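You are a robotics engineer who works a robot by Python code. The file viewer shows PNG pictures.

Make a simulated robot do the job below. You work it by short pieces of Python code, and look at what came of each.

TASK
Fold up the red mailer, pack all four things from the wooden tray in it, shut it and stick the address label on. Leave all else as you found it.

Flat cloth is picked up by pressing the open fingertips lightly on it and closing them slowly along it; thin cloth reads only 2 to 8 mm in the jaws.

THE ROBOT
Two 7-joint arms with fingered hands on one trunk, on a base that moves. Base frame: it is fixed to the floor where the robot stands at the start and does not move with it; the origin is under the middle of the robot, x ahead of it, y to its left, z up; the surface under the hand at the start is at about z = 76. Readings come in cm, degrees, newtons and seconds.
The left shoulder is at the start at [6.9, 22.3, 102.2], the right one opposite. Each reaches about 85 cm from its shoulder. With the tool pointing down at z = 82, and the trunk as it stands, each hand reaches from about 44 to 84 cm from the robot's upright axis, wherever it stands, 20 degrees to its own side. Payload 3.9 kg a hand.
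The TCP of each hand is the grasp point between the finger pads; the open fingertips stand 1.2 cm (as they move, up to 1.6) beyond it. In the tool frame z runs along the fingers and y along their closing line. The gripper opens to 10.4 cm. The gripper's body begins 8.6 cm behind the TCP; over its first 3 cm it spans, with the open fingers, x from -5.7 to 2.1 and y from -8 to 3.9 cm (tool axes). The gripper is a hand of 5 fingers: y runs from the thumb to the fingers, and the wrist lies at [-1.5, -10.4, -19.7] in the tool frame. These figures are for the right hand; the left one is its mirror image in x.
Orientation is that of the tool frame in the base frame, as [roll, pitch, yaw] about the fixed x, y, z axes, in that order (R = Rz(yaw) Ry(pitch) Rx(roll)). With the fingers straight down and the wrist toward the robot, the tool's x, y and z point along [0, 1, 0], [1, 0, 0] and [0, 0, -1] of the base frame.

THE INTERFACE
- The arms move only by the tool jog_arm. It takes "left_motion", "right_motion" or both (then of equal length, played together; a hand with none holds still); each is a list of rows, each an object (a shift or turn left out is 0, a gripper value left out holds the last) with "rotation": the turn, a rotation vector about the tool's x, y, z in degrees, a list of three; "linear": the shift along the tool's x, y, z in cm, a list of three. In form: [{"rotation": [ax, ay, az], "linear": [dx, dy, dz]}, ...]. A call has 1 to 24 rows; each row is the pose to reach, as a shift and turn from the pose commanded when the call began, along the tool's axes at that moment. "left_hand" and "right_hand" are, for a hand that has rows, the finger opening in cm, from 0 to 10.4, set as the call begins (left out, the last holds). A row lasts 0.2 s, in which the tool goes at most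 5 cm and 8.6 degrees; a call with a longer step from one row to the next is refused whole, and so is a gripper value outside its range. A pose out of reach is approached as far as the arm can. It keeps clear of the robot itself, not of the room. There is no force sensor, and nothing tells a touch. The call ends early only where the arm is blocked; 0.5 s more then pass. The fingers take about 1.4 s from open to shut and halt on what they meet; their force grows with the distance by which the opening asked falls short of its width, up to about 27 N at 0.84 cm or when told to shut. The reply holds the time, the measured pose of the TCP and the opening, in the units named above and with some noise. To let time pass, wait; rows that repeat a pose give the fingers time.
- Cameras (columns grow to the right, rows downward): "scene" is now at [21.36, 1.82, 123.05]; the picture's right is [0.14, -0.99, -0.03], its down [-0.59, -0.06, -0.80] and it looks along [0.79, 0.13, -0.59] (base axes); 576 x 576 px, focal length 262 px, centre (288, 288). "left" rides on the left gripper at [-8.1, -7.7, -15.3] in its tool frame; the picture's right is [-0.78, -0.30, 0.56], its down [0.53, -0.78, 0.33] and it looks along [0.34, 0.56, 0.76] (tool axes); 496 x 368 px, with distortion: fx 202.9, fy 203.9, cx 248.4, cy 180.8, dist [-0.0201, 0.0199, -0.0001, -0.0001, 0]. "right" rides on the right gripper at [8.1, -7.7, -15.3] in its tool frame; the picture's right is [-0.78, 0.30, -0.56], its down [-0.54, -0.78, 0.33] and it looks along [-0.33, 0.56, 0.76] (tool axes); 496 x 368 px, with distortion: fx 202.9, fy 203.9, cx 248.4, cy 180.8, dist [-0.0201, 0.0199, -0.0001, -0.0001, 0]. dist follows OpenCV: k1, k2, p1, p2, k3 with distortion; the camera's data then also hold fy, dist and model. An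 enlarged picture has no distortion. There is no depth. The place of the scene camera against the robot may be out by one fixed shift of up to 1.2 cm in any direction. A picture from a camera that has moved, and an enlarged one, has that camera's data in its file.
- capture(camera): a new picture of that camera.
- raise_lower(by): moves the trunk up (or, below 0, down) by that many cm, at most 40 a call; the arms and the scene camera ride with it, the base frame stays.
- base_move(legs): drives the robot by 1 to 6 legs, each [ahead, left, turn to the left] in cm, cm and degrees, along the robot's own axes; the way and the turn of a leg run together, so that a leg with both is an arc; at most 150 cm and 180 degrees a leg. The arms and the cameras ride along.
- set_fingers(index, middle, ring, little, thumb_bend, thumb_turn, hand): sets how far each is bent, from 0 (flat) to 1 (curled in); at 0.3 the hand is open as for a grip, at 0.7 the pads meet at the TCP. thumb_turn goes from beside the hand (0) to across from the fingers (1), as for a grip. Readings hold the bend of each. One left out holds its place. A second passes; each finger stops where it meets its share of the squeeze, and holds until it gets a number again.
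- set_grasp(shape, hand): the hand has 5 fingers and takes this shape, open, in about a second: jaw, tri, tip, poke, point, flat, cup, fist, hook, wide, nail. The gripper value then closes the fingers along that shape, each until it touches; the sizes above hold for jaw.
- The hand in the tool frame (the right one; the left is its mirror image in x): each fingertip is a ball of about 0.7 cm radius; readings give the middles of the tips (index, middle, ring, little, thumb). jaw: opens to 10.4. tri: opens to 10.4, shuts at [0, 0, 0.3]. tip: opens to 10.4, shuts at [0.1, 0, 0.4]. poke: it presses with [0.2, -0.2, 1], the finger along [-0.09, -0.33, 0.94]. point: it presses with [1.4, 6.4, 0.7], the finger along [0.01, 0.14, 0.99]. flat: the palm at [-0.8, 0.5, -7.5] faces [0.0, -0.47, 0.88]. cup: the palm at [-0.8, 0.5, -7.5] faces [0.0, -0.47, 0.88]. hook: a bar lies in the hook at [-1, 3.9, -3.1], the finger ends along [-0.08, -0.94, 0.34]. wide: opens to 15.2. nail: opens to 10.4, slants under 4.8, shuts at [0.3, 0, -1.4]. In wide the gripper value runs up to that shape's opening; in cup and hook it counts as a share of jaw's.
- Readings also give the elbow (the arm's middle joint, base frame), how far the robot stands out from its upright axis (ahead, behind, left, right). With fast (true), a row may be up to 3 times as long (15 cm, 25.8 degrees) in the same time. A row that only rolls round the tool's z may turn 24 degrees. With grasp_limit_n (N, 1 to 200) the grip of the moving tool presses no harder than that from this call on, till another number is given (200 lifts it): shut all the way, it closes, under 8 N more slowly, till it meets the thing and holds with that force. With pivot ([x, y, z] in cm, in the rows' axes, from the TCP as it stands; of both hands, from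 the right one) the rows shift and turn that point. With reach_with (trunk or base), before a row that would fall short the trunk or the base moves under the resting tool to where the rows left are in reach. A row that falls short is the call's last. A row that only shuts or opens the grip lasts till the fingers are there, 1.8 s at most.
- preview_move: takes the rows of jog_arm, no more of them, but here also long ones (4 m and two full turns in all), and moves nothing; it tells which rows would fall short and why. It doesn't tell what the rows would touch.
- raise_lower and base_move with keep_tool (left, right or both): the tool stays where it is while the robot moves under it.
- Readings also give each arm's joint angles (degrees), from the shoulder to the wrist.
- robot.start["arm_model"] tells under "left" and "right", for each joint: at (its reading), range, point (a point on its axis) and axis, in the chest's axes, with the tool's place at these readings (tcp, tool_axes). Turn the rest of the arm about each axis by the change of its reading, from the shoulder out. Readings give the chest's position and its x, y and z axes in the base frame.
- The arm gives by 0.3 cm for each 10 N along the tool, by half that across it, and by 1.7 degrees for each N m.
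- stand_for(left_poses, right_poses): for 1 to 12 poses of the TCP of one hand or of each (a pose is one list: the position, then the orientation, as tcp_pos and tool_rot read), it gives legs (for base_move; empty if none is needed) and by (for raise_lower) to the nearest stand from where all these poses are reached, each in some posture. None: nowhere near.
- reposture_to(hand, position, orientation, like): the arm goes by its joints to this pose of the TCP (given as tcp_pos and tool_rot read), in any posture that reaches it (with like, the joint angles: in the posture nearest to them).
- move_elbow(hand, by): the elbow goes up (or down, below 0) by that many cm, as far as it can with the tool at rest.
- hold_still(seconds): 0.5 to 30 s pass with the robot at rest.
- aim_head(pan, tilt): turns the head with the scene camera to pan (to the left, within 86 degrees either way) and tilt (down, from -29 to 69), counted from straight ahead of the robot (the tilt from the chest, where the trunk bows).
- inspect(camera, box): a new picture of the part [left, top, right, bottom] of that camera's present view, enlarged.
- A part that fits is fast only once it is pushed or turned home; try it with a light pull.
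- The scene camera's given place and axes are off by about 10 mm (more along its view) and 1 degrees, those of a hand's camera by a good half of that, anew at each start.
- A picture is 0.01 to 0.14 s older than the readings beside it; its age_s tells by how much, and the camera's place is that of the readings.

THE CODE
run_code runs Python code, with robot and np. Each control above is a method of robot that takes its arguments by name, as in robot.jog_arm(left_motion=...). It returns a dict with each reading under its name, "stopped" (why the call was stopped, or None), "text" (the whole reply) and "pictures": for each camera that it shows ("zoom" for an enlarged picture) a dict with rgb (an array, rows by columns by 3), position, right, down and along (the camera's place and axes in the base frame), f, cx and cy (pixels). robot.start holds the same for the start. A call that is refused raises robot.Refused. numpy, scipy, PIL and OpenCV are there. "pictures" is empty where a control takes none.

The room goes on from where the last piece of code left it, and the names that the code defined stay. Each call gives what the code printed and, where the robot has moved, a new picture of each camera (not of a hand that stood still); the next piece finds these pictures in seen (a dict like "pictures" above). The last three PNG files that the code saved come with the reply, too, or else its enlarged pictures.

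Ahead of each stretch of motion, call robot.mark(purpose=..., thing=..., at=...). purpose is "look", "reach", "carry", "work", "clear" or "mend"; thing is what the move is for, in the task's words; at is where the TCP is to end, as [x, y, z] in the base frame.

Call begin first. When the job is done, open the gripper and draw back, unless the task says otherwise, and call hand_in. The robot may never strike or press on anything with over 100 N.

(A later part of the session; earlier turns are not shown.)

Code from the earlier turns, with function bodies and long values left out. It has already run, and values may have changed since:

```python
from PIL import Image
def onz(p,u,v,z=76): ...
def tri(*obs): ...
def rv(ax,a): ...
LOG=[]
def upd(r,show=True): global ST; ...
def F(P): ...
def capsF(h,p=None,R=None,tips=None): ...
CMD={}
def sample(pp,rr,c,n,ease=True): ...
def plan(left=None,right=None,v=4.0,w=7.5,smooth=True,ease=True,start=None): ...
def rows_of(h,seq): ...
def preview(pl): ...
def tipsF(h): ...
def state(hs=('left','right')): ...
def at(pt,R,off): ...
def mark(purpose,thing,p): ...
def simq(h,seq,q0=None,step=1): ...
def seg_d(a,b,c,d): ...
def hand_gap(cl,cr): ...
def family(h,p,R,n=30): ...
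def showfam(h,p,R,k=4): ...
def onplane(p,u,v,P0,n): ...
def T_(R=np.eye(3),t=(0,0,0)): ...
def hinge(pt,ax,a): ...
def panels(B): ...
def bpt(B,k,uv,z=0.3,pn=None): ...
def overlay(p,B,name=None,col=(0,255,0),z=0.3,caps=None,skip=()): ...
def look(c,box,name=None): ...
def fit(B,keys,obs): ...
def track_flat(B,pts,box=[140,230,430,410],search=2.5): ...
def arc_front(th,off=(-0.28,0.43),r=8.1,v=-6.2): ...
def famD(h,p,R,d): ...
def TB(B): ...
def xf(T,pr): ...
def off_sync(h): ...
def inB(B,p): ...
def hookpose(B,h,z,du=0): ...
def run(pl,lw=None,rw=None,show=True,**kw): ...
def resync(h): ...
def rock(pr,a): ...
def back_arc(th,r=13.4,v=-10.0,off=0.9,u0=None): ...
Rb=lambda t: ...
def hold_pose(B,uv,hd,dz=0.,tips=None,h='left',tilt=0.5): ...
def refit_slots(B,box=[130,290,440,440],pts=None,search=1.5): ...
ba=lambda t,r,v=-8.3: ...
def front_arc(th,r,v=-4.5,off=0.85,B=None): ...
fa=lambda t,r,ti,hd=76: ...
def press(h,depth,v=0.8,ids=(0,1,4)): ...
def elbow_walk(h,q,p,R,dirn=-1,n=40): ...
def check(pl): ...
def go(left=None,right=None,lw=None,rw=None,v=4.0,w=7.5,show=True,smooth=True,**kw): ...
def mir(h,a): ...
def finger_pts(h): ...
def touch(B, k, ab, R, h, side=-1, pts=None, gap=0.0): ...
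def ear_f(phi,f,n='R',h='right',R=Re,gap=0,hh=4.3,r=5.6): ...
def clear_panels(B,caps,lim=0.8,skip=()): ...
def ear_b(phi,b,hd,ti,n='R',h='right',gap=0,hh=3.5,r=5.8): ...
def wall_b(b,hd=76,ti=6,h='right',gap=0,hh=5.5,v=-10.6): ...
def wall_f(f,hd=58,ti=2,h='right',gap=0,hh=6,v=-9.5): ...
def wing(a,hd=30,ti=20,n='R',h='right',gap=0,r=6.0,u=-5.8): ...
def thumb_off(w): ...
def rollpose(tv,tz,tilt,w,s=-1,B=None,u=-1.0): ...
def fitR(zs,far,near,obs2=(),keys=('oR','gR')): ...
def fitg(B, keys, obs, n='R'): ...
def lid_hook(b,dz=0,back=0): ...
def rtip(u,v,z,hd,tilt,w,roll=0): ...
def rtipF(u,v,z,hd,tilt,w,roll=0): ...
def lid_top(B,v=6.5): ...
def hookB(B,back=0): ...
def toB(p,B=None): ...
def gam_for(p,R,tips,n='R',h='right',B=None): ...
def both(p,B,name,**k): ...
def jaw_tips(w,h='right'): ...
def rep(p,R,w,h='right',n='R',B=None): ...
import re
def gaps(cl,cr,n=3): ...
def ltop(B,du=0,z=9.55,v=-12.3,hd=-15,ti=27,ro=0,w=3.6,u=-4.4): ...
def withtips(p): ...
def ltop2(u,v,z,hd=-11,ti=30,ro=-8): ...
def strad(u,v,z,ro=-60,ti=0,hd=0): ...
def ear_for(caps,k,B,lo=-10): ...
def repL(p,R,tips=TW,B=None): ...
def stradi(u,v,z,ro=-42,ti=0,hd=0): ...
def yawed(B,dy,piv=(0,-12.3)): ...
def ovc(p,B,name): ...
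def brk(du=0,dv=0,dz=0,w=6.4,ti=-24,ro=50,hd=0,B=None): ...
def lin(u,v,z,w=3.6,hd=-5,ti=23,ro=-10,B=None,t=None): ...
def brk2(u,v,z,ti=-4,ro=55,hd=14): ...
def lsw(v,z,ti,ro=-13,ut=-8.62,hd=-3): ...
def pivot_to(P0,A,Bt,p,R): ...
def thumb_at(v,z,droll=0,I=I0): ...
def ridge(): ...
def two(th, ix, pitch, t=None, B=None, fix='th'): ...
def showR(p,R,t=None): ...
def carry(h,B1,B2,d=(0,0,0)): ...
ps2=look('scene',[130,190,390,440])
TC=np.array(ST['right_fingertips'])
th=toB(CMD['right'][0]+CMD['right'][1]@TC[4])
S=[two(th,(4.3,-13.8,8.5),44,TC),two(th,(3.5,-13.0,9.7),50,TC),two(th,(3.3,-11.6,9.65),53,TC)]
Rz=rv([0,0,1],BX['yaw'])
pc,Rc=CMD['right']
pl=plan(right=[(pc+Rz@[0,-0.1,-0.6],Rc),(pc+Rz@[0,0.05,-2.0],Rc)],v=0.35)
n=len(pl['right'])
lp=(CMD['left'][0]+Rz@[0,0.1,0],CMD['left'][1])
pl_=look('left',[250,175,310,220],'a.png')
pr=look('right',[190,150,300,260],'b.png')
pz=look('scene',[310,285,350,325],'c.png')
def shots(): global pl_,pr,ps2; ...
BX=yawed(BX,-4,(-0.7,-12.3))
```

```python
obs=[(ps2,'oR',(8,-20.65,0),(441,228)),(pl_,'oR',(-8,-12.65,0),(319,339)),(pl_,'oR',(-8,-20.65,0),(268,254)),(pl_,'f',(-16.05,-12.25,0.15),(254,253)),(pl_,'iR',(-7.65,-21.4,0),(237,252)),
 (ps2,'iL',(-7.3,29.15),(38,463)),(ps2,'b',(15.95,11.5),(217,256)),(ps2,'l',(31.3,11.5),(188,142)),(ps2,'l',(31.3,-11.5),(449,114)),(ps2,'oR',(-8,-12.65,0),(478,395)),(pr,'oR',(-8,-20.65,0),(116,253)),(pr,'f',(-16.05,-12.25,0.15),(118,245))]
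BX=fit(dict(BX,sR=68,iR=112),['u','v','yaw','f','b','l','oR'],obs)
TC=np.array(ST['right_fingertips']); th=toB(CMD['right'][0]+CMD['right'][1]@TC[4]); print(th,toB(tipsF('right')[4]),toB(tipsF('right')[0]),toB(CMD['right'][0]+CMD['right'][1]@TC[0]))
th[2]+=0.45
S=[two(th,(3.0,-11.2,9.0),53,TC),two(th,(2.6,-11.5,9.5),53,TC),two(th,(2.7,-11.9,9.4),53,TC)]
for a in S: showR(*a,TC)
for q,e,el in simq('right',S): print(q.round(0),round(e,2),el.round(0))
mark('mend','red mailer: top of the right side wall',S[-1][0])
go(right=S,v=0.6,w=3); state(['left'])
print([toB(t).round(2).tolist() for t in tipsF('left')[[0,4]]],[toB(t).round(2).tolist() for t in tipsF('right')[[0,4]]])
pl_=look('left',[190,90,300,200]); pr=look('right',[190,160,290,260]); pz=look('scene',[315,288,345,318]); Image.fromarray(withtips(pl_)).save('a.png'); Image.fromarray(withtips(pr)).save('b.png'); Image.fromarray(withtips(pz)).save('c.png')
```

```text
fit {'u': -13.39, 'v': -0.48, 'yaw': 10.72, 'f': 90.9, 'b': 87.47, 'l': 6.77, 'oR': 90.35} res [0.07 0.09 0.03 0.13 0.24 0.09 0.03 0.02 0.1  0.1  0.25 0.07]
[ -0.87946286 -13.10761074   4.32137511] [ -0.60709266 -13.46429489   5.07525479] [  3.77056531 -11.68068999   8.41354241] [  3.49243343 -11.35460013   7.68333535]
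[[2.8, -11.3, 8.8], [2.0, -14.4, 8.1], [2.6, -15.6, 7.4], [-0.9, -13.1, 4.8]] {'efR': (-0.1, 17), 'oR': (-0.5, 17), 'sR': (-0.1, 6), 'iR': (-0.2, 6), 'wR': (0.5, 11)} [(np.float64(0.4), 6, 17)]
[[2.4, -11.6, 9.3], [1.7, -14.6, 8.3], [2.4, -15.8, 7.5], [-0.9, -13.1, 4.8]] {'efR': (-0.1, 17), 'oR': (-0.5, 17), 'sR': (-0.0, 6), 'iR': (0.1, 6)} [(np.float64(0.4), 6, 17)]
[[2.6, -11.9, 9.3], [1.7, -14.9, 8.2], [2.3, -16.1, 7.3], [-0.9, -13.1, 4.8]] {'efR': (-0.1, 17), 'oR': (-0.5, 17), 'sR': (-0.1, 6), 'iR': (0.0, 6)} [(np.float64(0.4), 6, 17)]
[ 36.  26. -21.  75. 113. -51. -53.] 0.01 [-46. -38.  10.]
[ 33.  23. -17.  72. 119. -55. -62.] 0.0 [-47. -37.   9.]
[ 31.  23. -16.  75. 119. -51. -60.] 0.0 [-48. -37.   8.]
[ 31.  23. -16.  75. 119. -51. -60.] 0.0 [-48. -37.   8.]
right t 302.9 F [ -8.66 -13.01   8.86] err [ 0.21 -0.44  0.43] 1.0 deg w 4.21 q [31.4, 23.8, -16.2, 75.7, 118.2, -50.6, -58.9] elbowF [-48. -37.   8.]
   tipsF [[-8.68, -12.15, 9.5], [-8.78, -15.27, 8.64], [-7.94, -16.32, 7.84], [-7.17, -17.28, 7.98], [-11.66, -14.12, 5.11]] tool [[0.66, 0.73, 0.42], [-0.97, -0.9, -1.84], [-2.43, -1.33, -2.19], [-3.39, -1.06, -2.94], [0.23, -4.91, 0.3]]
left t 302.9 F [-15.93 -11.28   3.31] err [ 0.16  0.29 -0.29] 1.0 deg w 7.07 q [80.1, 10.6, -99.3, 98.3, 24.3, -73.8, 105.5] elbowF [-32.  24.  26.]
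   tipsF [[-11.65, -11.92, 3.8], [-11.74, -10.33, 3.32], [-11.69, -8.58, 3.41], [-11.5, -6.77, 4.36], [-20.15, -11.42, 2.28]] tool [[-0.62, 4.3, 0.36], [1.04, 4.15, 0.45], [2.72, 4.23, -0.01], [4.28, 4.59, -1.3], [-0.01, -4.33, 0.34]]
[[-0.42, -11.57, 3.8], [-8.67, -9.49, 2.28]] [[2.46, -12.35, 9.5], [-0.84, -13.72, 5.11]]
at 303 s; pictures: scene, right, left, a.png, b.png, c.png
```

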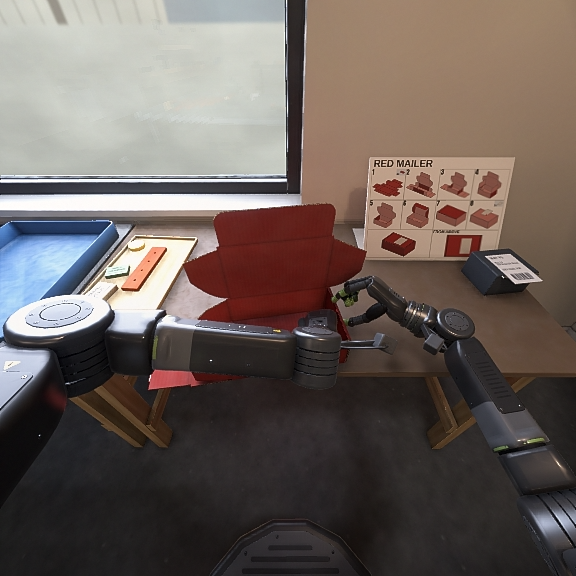

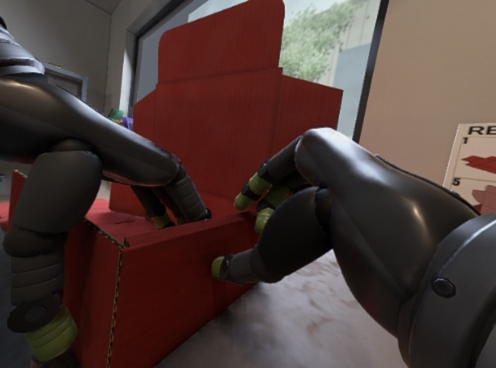

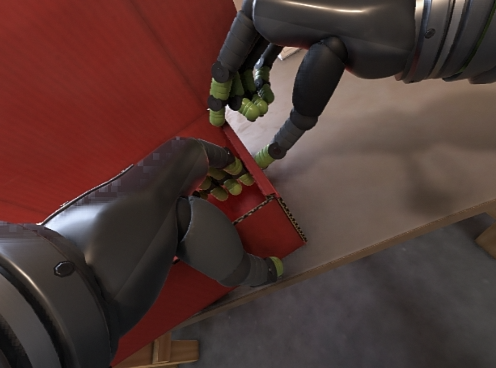

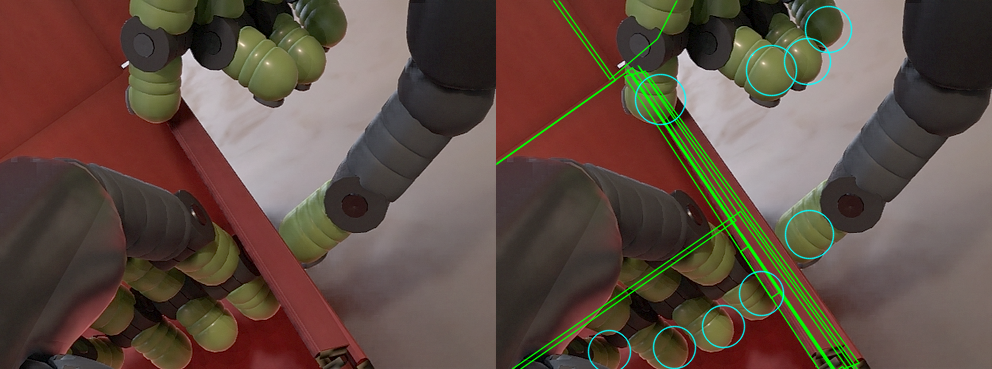

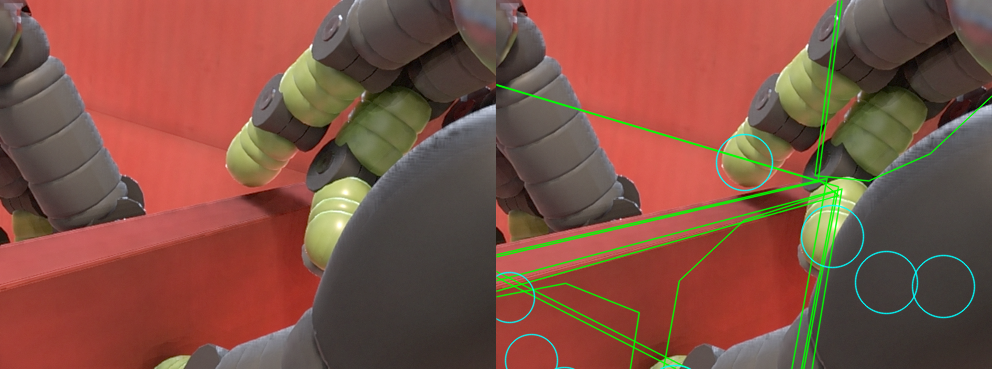

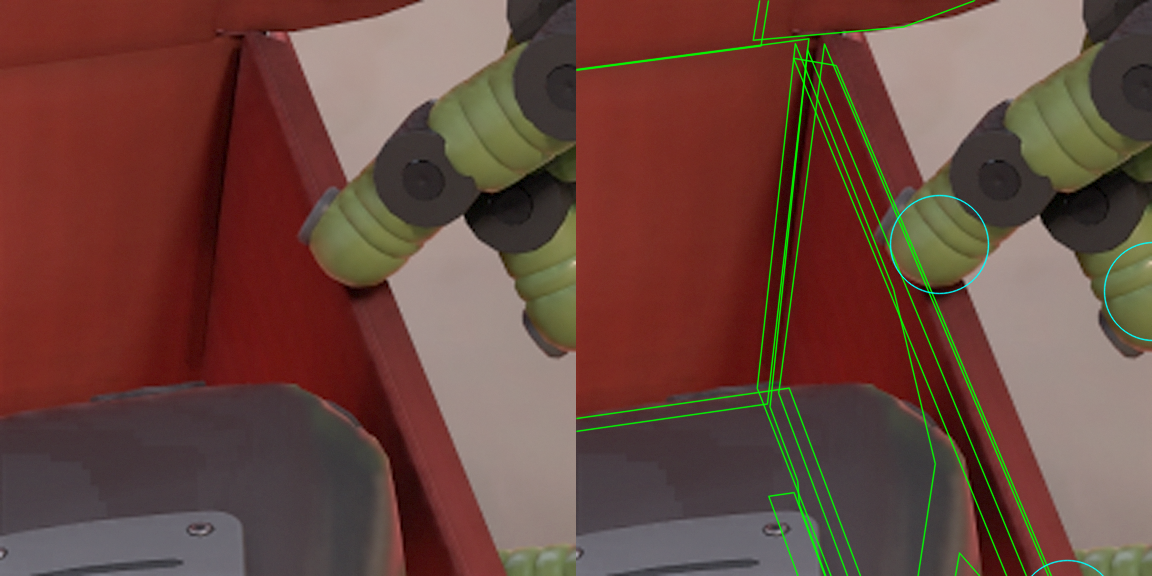

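```python
def bz(p,x,y,z): return toB(onz(p,x,y,z)).round(2)
print('tip',bz(pz,358,240,9.5),'inner edge',bz(pz,312,205,8.5),bz(pz,380,375,8.5),'outer edge',bz(pz,345,180,8.25),bz(pz,430,380,8.25))
X,e=tri((pz,358,240),(pl_,156,97),(pr,252,160)); print('tip tri',toB(X).round(2),e)
print('left cam: inner',bz(pl_,190,165,8.45),'outer',bz(pl_,222,155,8.25),'tip',bz(pl_,156,97,X[2]))
```

```text
tip [  2.56 -12.29   9.5 ] inner edge [  4.24 -12.26   8.5 ] [  0.91 -12.21   8.5 ] outer edge [  4.86 -12.98   8.25] [  0.9  -12.97   8.25]
tip tri [  2.61 -12.27   9.55] [0.08, 0.1, 0.06]
left cam: inner [  0.65 -11.91   8.45] outer [  0.46 -12.78   8.25] tip [  2.77 -12.2    9.55]
at 303 s; pictures: none, as the robot has not moved
```

```python
BX.update(v=BX['v']-0.3); Rz=rv([0,0,1],BX['yaw'])
TC=np.array(ST['right_fingertips']); pc,Rc=CMD['right']; T0_=pc+Rc@TC[4]; I0=pc+Rc@TC[0]
a=pivot_to(T0_,I0,I0+Rz@[0,-0.3,0],pc,Rc)
mark('work','red mailer: top of the right side wall',a[0]+[0,0,-1.9])
go(right=[a,(a[0]+Rz@[0,0,-0.45],a[1]),(a[0]+Rz@[0,0.1,-1.25],a[1])],v=0.3,smooth=False); state(['left'])
print([toB(t).round(2).tolist() for t in tipsF('left')[[0,4]]],[toB(t).round(2).tolist() for t in tipsF('right')[[0,4]]])
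pl_=look('left',[250,175,310,220],'a.png'); pr=look('right',[190,160,290,260],'b.png'); pz=look('scene',[315,288,345,318],'c.png')
```

```text
right t 304.7 F [ -8.59 -13.3    7.92] err [ 0.24 -0.57  0.72] 0.6 deg w 4.21 q [29.7, 22.1, -14.0, 74.3, 119.9, -50.6, -61.2] elbowF [-48. -36.   8.]
   tipsF [[-8.48, -12.37, 8.79], [-8.78, -15.53, 7.59], [-7.98, -16.57, 6.73], [-7.24, -17.57, 6.82], [-11.55, -14.05, 4.27]] tool [[0.72, 0.96, 0.44], [-0.97, -0.9, -1.84], [-2.43, -1.33, -2.19], [-3.39, -1.06, -2.94], [0.24, -4.74, 0.32]]
left t 304.7 F [-15.91 -11.28   3.29] err [ 0.18  0.29 -0.31] 1.1 deg w 7.0 q [80.1, 10.6, -99.3, 98.2, 24.3, -73.7, 105.5] elbowF [-32.  24.  26.]
   tipsF [[-11.48, -11.81, 3.75], [-11.72, -10.32, 3.3], [-11.67, -8.58, 3.39], [-11.49, -6.76, 4.34], [-20.13, -11.42, 2.26]] tool [[-0.51, 4.44, 0.39], [1.04, 4.15, 0.45], [2.72, 4.23, -0.01], [4.28, 4.59, -1.3], [-0.01, -4.33, 0.34]]
[[-0.17, -11.19, 3.75], [-8.6, -9.2, 2.26]] [[2.67, -12.3, 8.79], [-0.66, -13.39, 4.27]]
at 305 s; pictures: scene, right, a.png, b.png, c.png
```

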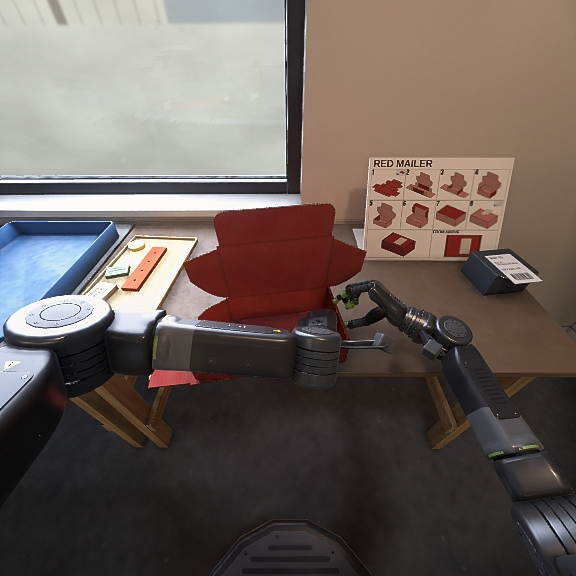

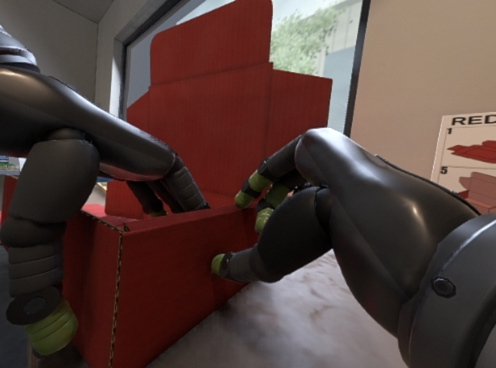

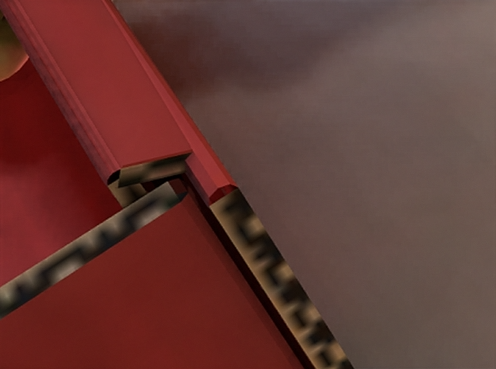

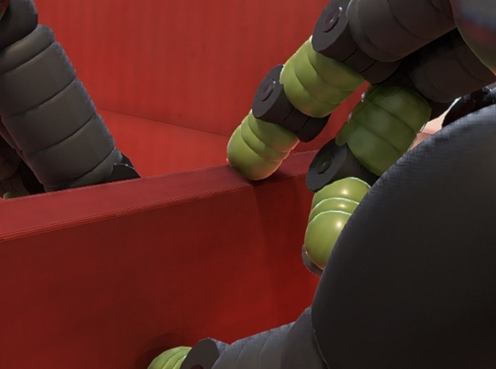

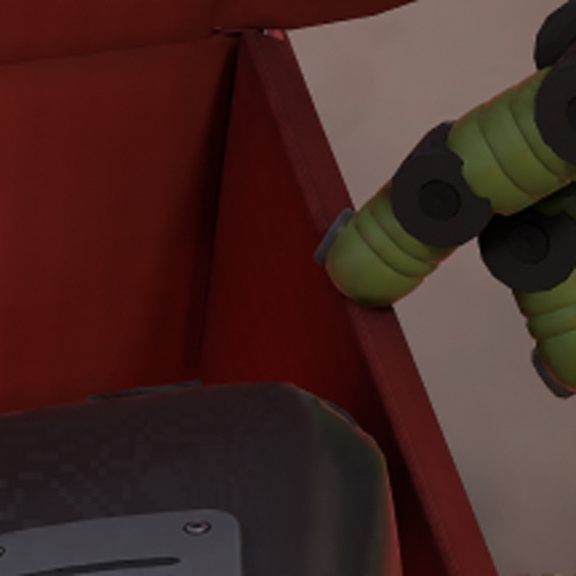

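```python
pc,Rc=CMD['right']
go(right=[(pc+Rz@[0,0.2,-1.15],Rc)],left=[(CMD['left'][0]+Rz@[0,0.25,-0.1],CMD['left'][1])],v=0.25)
print([toB(t).round(2).tolist() for t in tipsF('left')[[0,4]]],[toB(t).round(2).tolist() for t in tipsF('right')[[0,4]]])
pl_=look('left',[250,175,310,220],'a.png'); pr=look('right',[190,160,290,260],'b.png'); pz=look('scene',[315,288,345,318],'c.png')
```

```text
left t 306.5 F [-16.12 -11.2    3.29] err [ 0.02  0.13 -0.21] 0.9 deg w 7.18 q [80.0, 11.1, -99.3, 98.6, 24.2, -73.5, 105.4] elbowF [-32.  25.  26.]
   tipsF [[-11.77, -11.86, 3.67], [-11.93, -10.24, 3.3], [-11.88, -8.5, 3.38], [-11.69, -6.69, 4.33], [-20.34, -11.32, 2.26]] tool [[-0.61, 4.35, 0.48], [1.04, 4.15, 0.45], [2.72, 4.23, -0.01], [4.28, 4.59, -1.3], [-0.01, -4.33, 0.34]]
right t 306.5 F [ -8.59 -13.45   7.65] err [ 0.28 -0.91  1.6 ] 0.8 deg w 4.52 q [29.3, 20.9, -12.9, 72.7, 120.8, -51.7, -63.5] elbowF [-48. -36.   8.]
   tipsF [[-8.27, -12.34, 8.89], [-8.78, -15.68, 7.28], [-7.99, -16.7, 6.41], [-7.25, -17.7, 6.48], [-11.62, -14.02, 4.1]] tool [[0.8, 1.4, 0.51], [-0.97, -0.9, -1.84], [-2.43, -1.33, -2.19], [-3.39, -1.06, -2.94], [0.43, -4.67, 0.34]]
[[-0.47, -11.19, 3.67], [-8.79, -9.07, 2.26]] [[2.88, -12.32, 8.89], [-0.73, -13.34, 4.1]]
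at 307 s; pictures: scene, right, a.png, b.png, c.png
```

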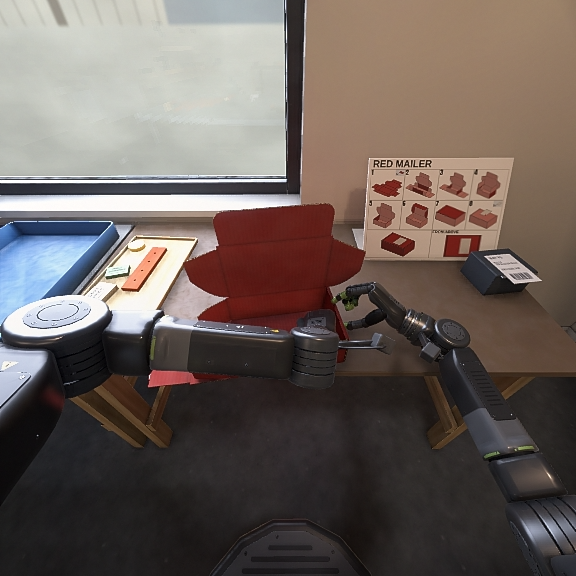

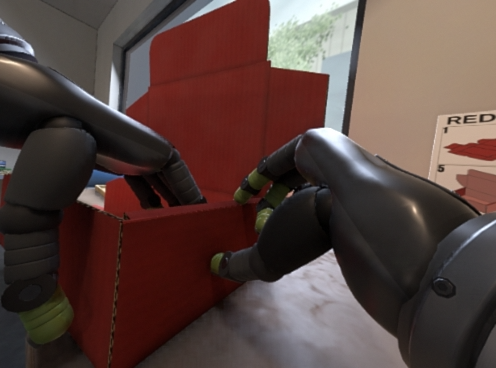

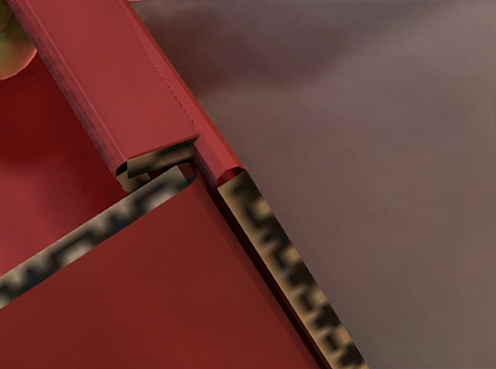

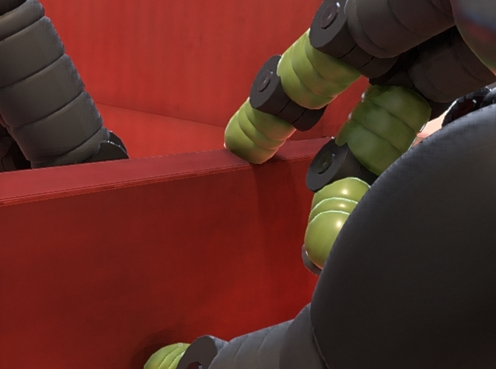

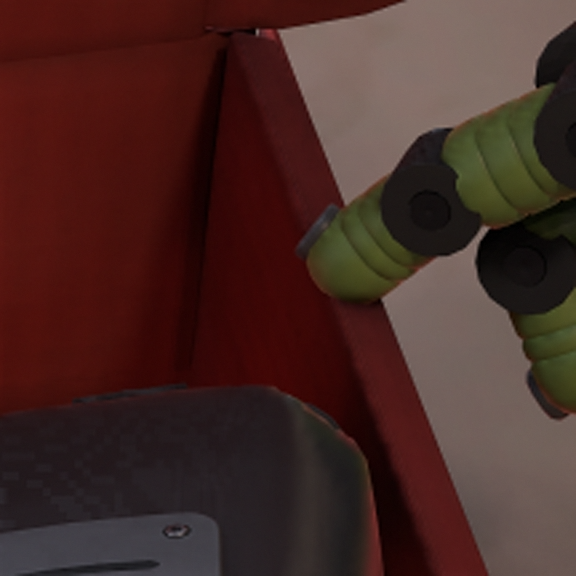

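```python
pc,Rc=CMD['right']
mark('work','red mailer: right inner wall (light check)',CMD['left'][0]+Rz@[0,0.55,0])
go(right=[(pc+Rz@[0,-0.35,1.25],Rc)],v=0.4,show=False)
pl0=look('left',[250,175,310,220],'a.png')
go(left=[(CMD['left'][0]+Rz@[-0.1,0.7,0],CMD['left'][1])],v=0.2); state(['right'])
print([toB(t).round(2).tolist() for t in tipsF('left')[[0,4]]],[toB(t).round(2).tolist() for t in tipsF('right')[[0,4]]])
pl_=look('left',[220,150,320,225],'b.png'); pz=look('scene',[315,288,345,318],'c.png')
```

```text
left t 310.0 F [-16.54 -10.75   3.48] err [-0.17 -0.09 -0.02] 0.3 deg w 6.88 q [80.0, 12.2, -99.3, 100.2, 23.7, -73.1, 105.3] elbowF [-31.  25.  26.]
   tipsF [[-12.2, -11.47, 4.14], [-12.33, -9.86, 3.49], [-12.25, -8.12, 3.57], [-12.04, -6.3, 4.52], [-20.75, -10.82, 2.44]] tool [[-0.67, 4.39, 0.22], [1.04, 4.15, 0.45], [2.72, 4.23, -0.01], [4.28, 4.59, -1.3], [-0.01, -4.33, 0.34]]
right t 310.0 F [ -8.67 -13.23   7.97] err [ 0.14 -0.36  0.67] 0.4 deg w 4.17 q [29.2, 21.4, -13.3, 74.3, 119.9, -50.7, -61.8] elbowF [-48. -36.   8.]
   tipsF [[-8.66, -12.19, 8.79], [-8.87, -15.47, 7.62], [-8.07, -16.5, 6.75], [-7.34, -17.5, 6.83], [-11.87, -13.83, 4.45]] tool [[0.83, 0.88, 0.56], [-0.97, -0.9, -1.84], [-2.43, -1.33, -2.19], [-3.39, -1.06, -2.94], [0.56, -4.75, 0.3]]
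[[-0.82, -10.72, 4.14], [-9.1, -8.5, 2.44]] [[2.53, -12.09, 8.79], [-0.94, -13.1, 4.45]]
at 310 s; pictures: scene, right, left, a.png, b.png, c.png
```

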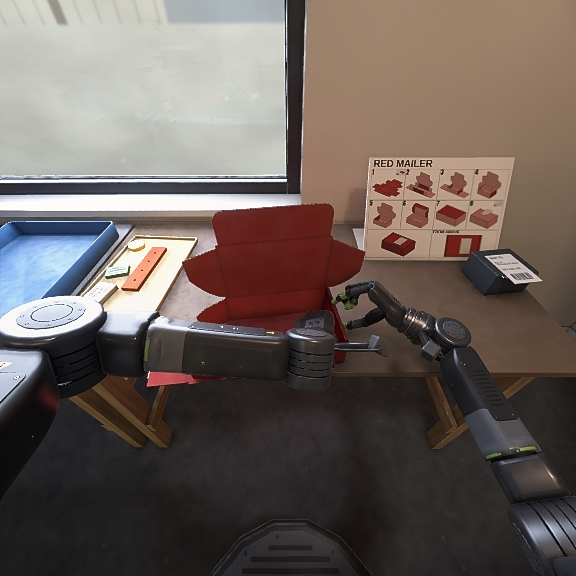

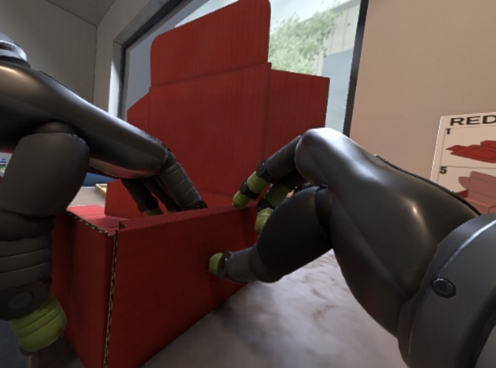

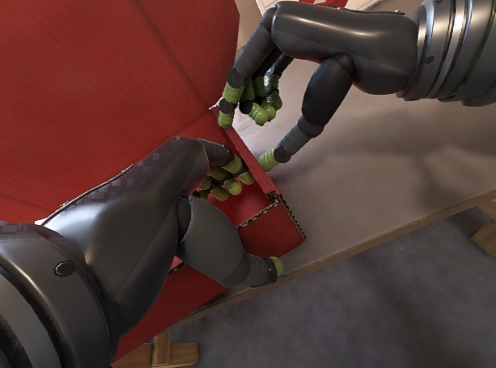

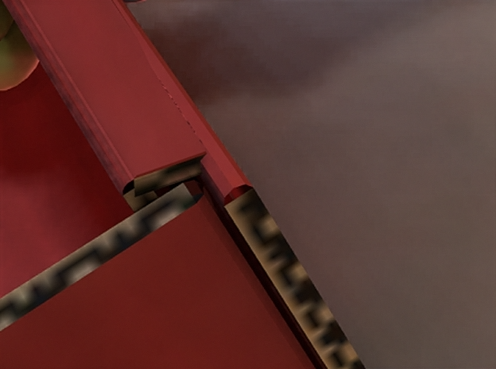

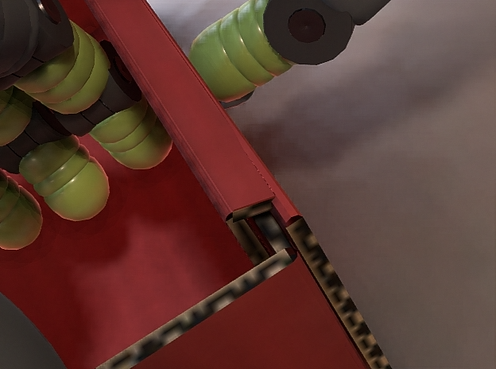

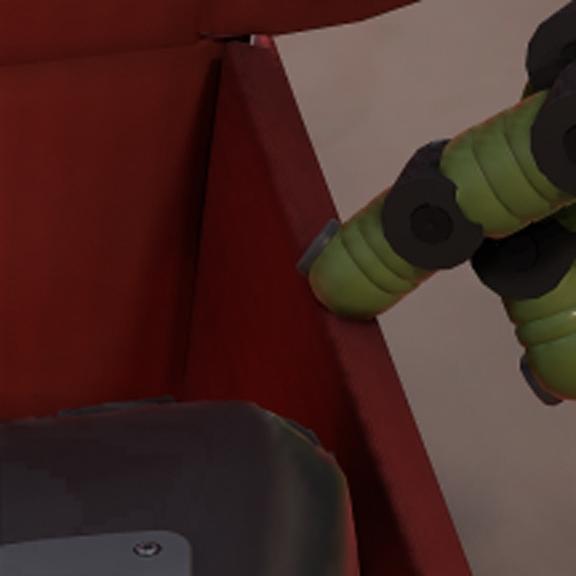

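```python
pc,Rc=CMD['right']
go(left=[(CMD['left'][0]+Rz@[-0.3,1.2,0],CMD['left'][1])],v=0.4,show=False)
TC=np.array(ST['right_fingertips']); a=pivot_to(pc+Rc@TC[4],pc+Rc@TC[0],pc+Rc@TC[0]+Rz@[-0.6,-0.3,0.6],pc,Rc)
go(right=[(a[0]+[0,0,0.55],a[1])],v=0.4); state(['left'])
pl_=look('left',[220,140,330,225],'b.png'); pz=look('scene',[310,288,345,323],'c.png')
```

```text
right t 312.6 F [ -9.13 -13.26   8.39] err [ 0.16 -0.03  0.12] 0.5 deg w 3.36 q [26.7, 17.0, -7.7, 72.7, 124.3, -55.0, -72.7] elbowF [-49. -34.   6.]
   tipsF [[-9.45, -12.69, 8.69], [-9.32, -15.45, 7.85], [-8.44, -16.43, 7.01], [-7.74, -17.46, 7.1], [-12.03, -13.47, 4.57]] tool [[0.62, 0.19, 0.31], [-0.97, -0.9, -1.84], [-2.43, -1.33, -2.19], [-3.39, -1.06, -2.94], [0.74, -4.73, 0.25]]
left t 312.6 F [-16.89  -9.47   3.45] err [ 0.    0.07 -0.05] 0.4 deg w 7.02 q [79.8, 14.2, -99.4, 102.7, 23.1, -73.7, 105.5] elbowF [-32.  26.  26.]
   tipsF [[-12.73, -10.18, 3.94], [-12.67, -8.59, 3.46], [-12.59, -6.85, 3.53], [-12.37, -5.04, 4.48], [-21.1, -9.53, 2.41]] tool [[-0.62, 4.18, 0.35], [1.04, 4.15, 0.45], [2.72, 4.23, -0.01], [4.28, 4.59, -1.3], [-0.01, -4.33, 0.34]]
at 313 s; pictures: scene, right, left, b.png, c.png
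```

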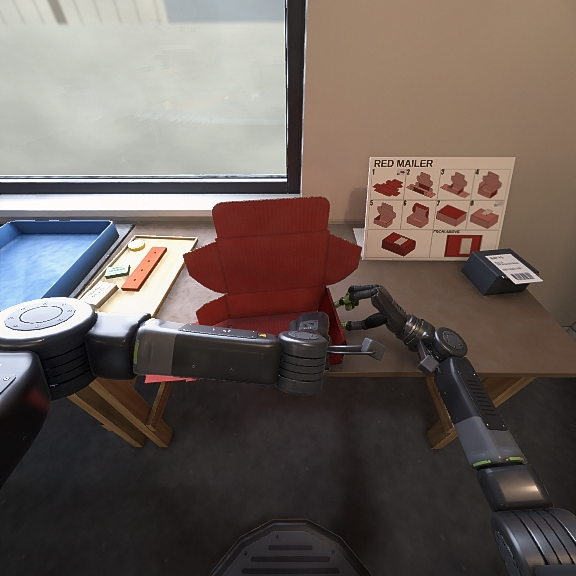

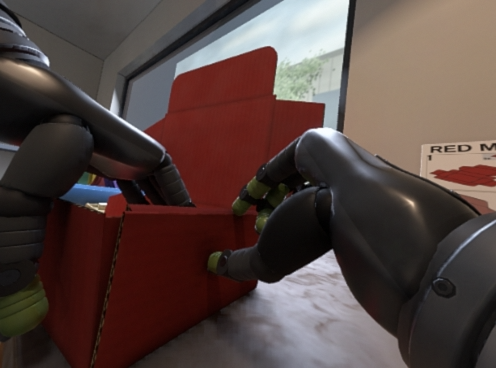

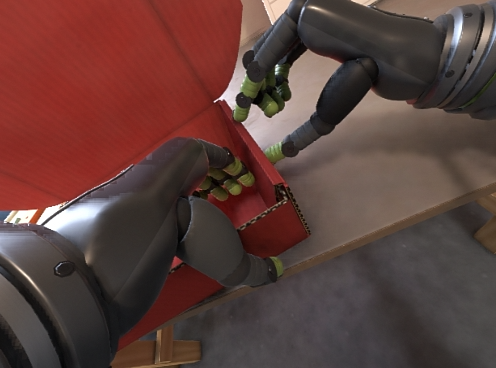

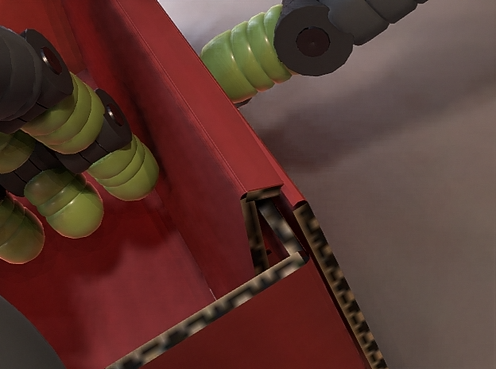

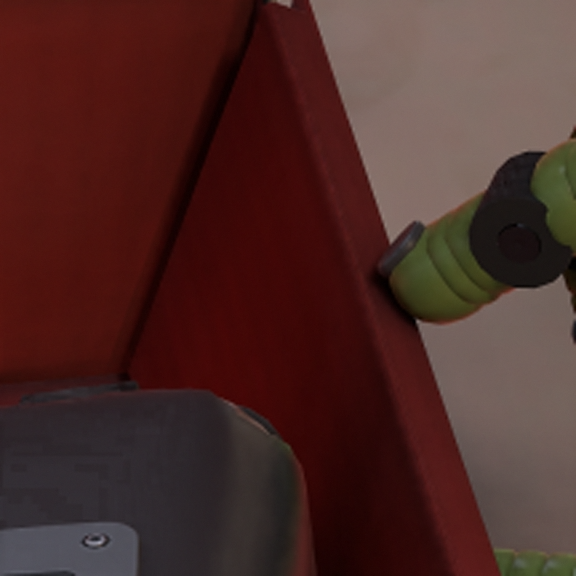

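```python
print(Rc.round(2))
for e in [(0.13,-0.86,1.45),(0.09,-0.52,0.57),(0.06,-0.39,0.28)]:
    t=Rc.T@np.array(e); f=t/np.array([0.015,0.015,0.03]); print('tool err',t.round(2),'force F',(Rc@f).round(0),round(np.linalg.norm(f)))
for t in LOG[-6:]:
    print(re.search(r'time_s[^\n]*',t).group(0),re.search(r'chest position[^\n]*',t).group(0),re.search(r'robot x[^\n]*',t).group(0),re.search(r'chest axes[^\n]*',t).group(0))
print(LOG[-1]); shots()
```

```text
[[-0.77  0.6   0.22]
 [ 0.43  0.23  0.87]
 [ 0.48  0.76 -0.44]]
tool err [ 0.22  0.99 -1.36] force F [ 18. -18.  77.] 81
tool err [-0.02  0.37 -0.68] force F [ 11. -15.  28.] 34
tool err [-0.08  0.16 -0.45] force F [  7. -13.  12.] 19
time_s: 304.7 chest position: [-0.9, 50.47, 111.34] robot x, y, heading: [-0.7, 50.81, -6.4] chest axes: [[0.9895, -0.1077, -0.0965], [0.1083, 0.9941, 0.0012], [0.0958, -0.0117, 0.9953]]
time_s: 306.5 chest position: [-0.92, 50.28, 111.26] robot x, y, heading: [-0.7, 50.8, -6.4] chest axes: [[0.9896, -0.1078, -0.0952], [0.1085, 0.9941, 0.0019], [0.0944, -0.0122, 0.9955]]
time_s: 308.2 chest position: [-0.86, 50.45, 111.36] robot x, y, heading: [-0.7, 50.82, -6.4] chest axes: [[0.9895, -0.1075, -0.0971], [0.1081, 0.9941, 0.001], [0.0964, -0.0115, 0.9953]]
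time_s: 310.0 chest position: [-0.91, 50.42, 111.36] robot x, y, heading: [-0.71, 50.81, -6.4] chest axes: [[0.9895, -0.1077, -0.0966], [0.1083, 0.9941, 0.0013], [0.0959, -0.0117, 0.9953]]
time_s: 311.6 chest position: [-0.82, 50.36, 111.29] robot x, y, heading: [-0.7, 50.81, -6.4] chest axes: [[0.9895, -0.1077, -0.0964], [0.1083, 0.9941, 0.0012], [0.0957, -0.0116, 0.9953]]
time_s: 312.6 chest position: [-0.64, 50.43, 111.24] robot x, y, heading: [-0.7, 50.82, -6.4] chest axes: [[0.9894, -0.1075, -0.0974], [0.1081, 0.9941, 0.0008], [0.0968, -0.0113, 0.9952]]
time_s: 312.6
left_tcp_pos: [47.69, 37.71, 79.56]
left_tool_rot: [170.3, 13.1, 80.8]
left_width: 7.02
left_shape: wide
left_bend: [0.43, 0.43, 0.43, 0.42, 0.44, 0.99]
left_fingertips: [[-0.62, 4.18, 0.35], [1.04, 4.15, 0.45], [2.72, 4.23, -0.01], [4.28, 4.59, -1.3], [-0.01, -4.33, 0.34]]
left_joint angles: [79.8, 14.2, -99.4, 102.7, 23.1, -73.7, 105.5]
left_elbow: [37.15, 74.96, 102.04]
right_tcp_pos: [54.96, 33.06, 84.5]
right_tool_rot: [111.5, -23.8, 146.6]
right_width: 3.36
right_shape: fingers
right_bend: [0.71, 0.81, 0.81, 0.81, 0.46, 0.98]
right_fingertips: [[0.62, 0.19, 0.31], [-0.97, -0.9, -1.84], [-2.43, -1.33, -2.19], [-3.39, -1.06, -2.94], [0.74, -4.73, 0.25]]
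right_joint angles: [26.7, 17.0, -7.7, 72.7, 124.3, -55.0, -72.7]
right_elbow: [12.95, 17.13, 82.2]
right joints allow a turn about the tool's z of: [40.0, -110.0]
trunk travel left (down, up): [-22.9, 16.3]
robot x, y, heading: [-0.7, 50.82, -6.4]
stands out: [62.1, 40.3, 34.1, 37.8]
chest position: [-0.64, 50.43, 111.24]
chest axes: [[0.9894, -0.1075, -0.0974], [0.1081, 0.9941, 0.0008], [0.0968, -0.0113, 0.9952]]
head pan, tilt: [0.1, 38.1]
at 313 s; pictures: a.png, b.png, c.png
```

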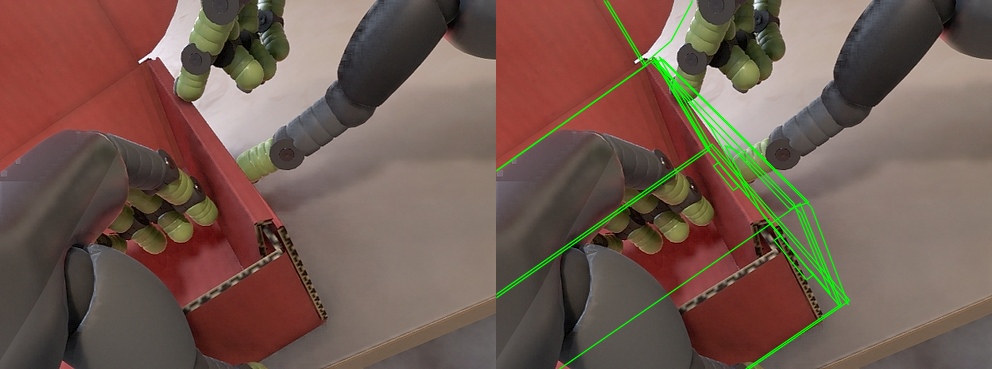

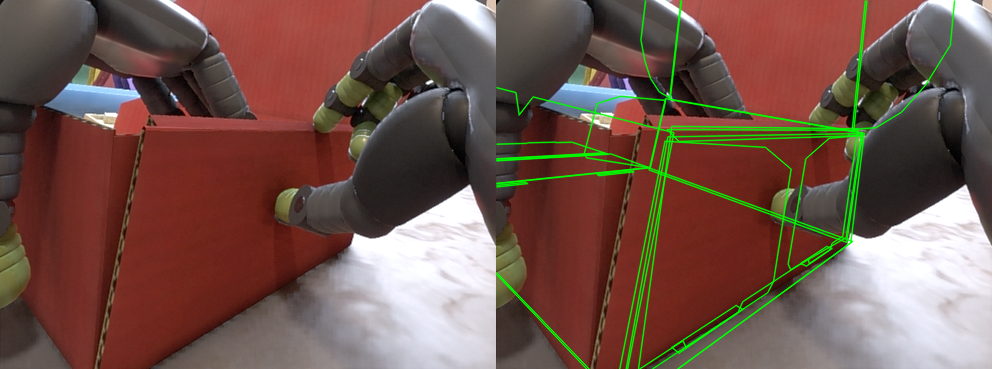

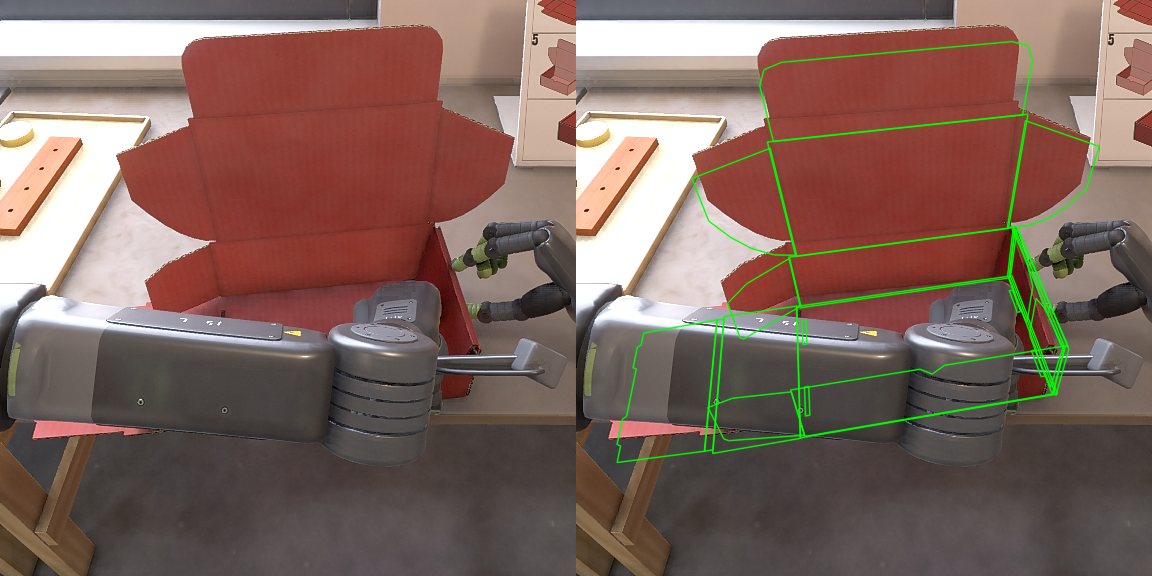

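```python
obs=[(ps2,'oR',(8,-20.65,0),(441,227)),(ps2,'iR',(7.3,-29.15,0),(417,280)),(pl_,'oR',(-8,-12.65,0),(327,318)),(pl_,'oR',(-8,-20.65,0),(285,227)),(pl_,'f',(-16.05,-12.25,0.15),(281,251)),(pl_,'iR',(-7.65,-21.4,0),(256,224)),(pl_,'oR',(8,-20.65,0),(158,59)),(pl_,'b',(15.95,-11.5),(139,62)),
 (ps2,'iL',(-7.3,29.15),(32,438)),(ps2,'b',(15.95,11.5),(216,241)),(ps2,'l',(31.3,11.5),(189,119)),(ps2,'l',(31.3,-11.5),(442,101)),(ps2,'oR',(-8,-12.65,0),(469,397)),(pr,'oR',(-8,-20.65,0),(147,127)),(pr,'oR',(8,-12.65,0),(352,244))]
BX=fit(dict(BX,sR=62,iR=106),['u','v','yaw','f','b','l','oR','iR'],obs)
print([toB(t).round(2).tolist() for t in tipsF('left')[[0,4]]],[toB(t).round(2).tolist() for t in tipsF('right')[[0,4]]]); print(toB(bpt(BX,'iR',(4.2,-29.5),0.15)).round(2),clear_panels(BX,capsF('left')))
def bright(p,name,g=0.6,k=330): Image.fromarray(np.clip((p['rgb']/255.)**g*k,0,255).astype(np.uint8)).save(name)
za=look('left',[245,165,305,210]); bright(za,'a.png'); zb=look('left',[200,85,250,122]); bright(zb,'b.png'); zc=look('scene',[308,280,338,318]); bright(zc,'c.png')
```

```text
fit {'u': -12.8, 'v': 0.27, 'yaw': 7.08, 'f': 84.4, 'b': 80.54, 'l': 9.19, 'oR': 90.38, 'iR': 109.26} res [0.15 0.17 0.23 0.05 0.09 0.18 0.2  0.13 0.06 0.07 0.09 0.14 0.06 0.12
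 0.16]
[[-1.22, -10.38, 3.94], [-9.45, -8.7, 2.41]] [[1.73, -13.28, 8.69], [-0.93, -13.73, 4.57]]
[  4.2  -10.75   0.48] {'f': (-0.1, 16), 'iR': (-0.1, 6)}
at 313 s; pictures: a.png, b.png, c.png
```

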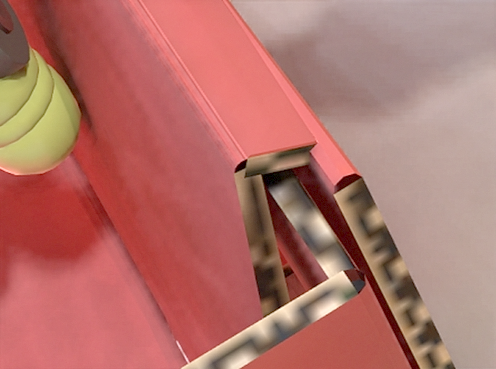

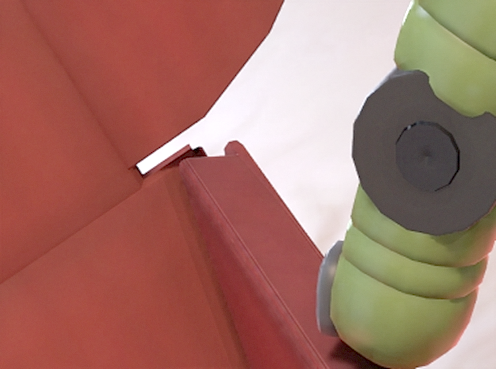

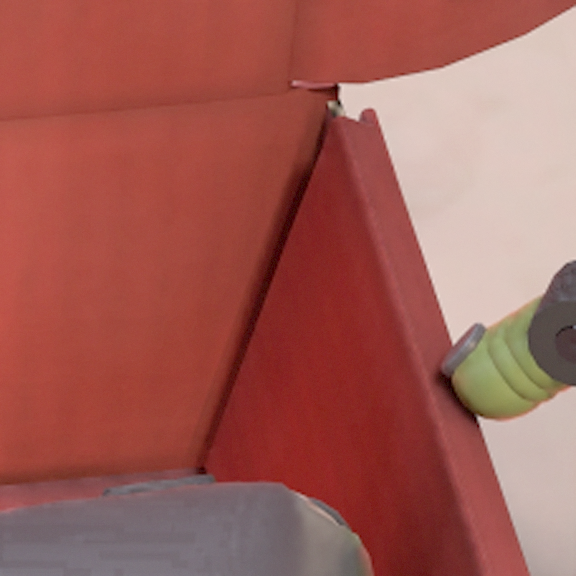

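```python
BX.update(sR=70,iR=101,b=82,l=6); Rz=rv([0,0,1],BX['yaw'])
TC=np.array(ST['right_fingertips']); pc,Rc=CMD['right']; print(toB(pc+Rc@TC[4]),toB(pc+Rc@TC[0]),ST['right_bend'])
S=[two((-0.9,-13.6,5.5),(2.0,-13.15,8.9),50,TC),two((-0.9,-13.2,5.5),(2.0,-12.9,9.3),50,TC),two((-0.9,-13.15,5.5),(1.9,-12.1,9.3),55,TC)]
for a in S: showR(*a,TC)
for q,e,el in simq('right',S): print(q.round(0),round(e,2),el.round(0))
mark('mend','red mailer: top of the right side wall',S[-1][0])
go(right=S,v=0.5,w=3); state(['left'])
print([toB(t).round(2).tolist() for t in tipsF('left')[[0,4]]],[toB(t).round(2).tolist() for t in tipsF('right')[[0,4]]])
pl_=look('left',[190,90,300,200]); pr=look('right',[190,160,290,260]); pz=look('scene',[315,288,345,318]); Image.fromarray(withtips(pl_)).save('a.png'); Image.fromarray(withtips(pr)).save('b.png'); Image.fromarray(withtips(pz)).save('c.png')
```

```text
[ -1.07782946 -13.69086878   4.45637302] [  1.56859733 -13.23248113   8.58077673] [0.71, 0.81, 0.81, 0.81, 0.46, 0.98]
[[2.3, -13.1, 9.2], [1.8, -15.9, 8.6], [2.4, -17.0, 7.7], [-0.9, -13.6, 5.5]] {'efR': (0.4, 17), 'oR': (-0.0, 17), 'sR': (0.2, 6)} [(np.float64(1.8), 6, 17)]
[[2.1, -12.9, 9.4], [1.6, -15.6, 8.6], [2.2, -16.8, 7.7], [-0.9, -13.2, 5.5]] {'efR': (-0.0, 17), 'oR': (-0.4, 17), 'sR': (0.3, 6), 'iR': (0.5, 6)} [(np.float64(1.4), 6, 17)]
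[[1.9, -12.1, 9.4], [1.8, -14.9, 8.9], [2.5, -16.1, 8.2], [-0.9, -13.2, 5.5]] {'efR': (-0.1, 17), 'oR': (-0.5, 17), 'sR': (0.0, 6), 'iR': (0.2, 6)} [(np.float64(1.4), 6, 17)]
[ 26.  22. -13.  80. 118. -44. -59.] 0.0 [-50. -36.   7.]
[ 25.  19. -10.  79. 120. -46. -65.] 0.0 [-50. -35.   6.]
[ 29.  22. -14.  78. 117. -49. -64.] 0.0 [-48. -36.   7.]
[ 29.  22. -14.  78. 117. -49. -64.] 0.0 [-48. -36.   7.]
right t 315.1 F [ -8.97 -12.09   9.29] err [ 0.08 -0.02  0.15] 0.1 deg w 2.9 q [29.1, 22.3, -14.6, 78.9, 117.5, -48.6, -63.5] elbowF [-48. -36.   8.]
   tipsF [[-9.56, -11.84, 9.26], [-9.13, -14.34, 9.08], [-8.26, -15.42, 8.36], [-7.53, -16.41, 8.58], [-11.87, -12.84, 5.71]] tool [[0.58, -0.26, 0.07], [-0.97, -0.9, -1.84], [-2.43, -1.33, -2.19], [-3.39, -1.06, -2.94], [0.7, -4.6, 0.31]]
left t 315.1 F [-16.88  -9.5    3.42] err [ 0.    0.04 -0.08] 0.4 deg w 6.97 q [79.8, 14.2, -99.4, 102.6, 23.1, -73.7, 105.5] elbowF [-32.  26.  26.]
   tipsF [[-12.65, -10.32, 3.84], [-12.67, -8.61, 3.42], [-12.6, -6.87, 3.5], [-12.38, -5.05, 4.44], [-21.1, -9.57, 2.39]] tool [[-0.72, 4.25, 0.45], [1.04, 4.15, 0.45], [2.72, 4.23, -0.01], [4.28, 4.59, -1.3], [-0.01, -4.33, 0.34]]
[[-1.15, -10.53, 3.84], [-9.45, -8.75, 2.39]] [[1.72, -12.42, 9.26], [-0.7, -13.12, 5.71]]
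at 315 s; pictures: scene, right, a.png, b.png, c.png
```

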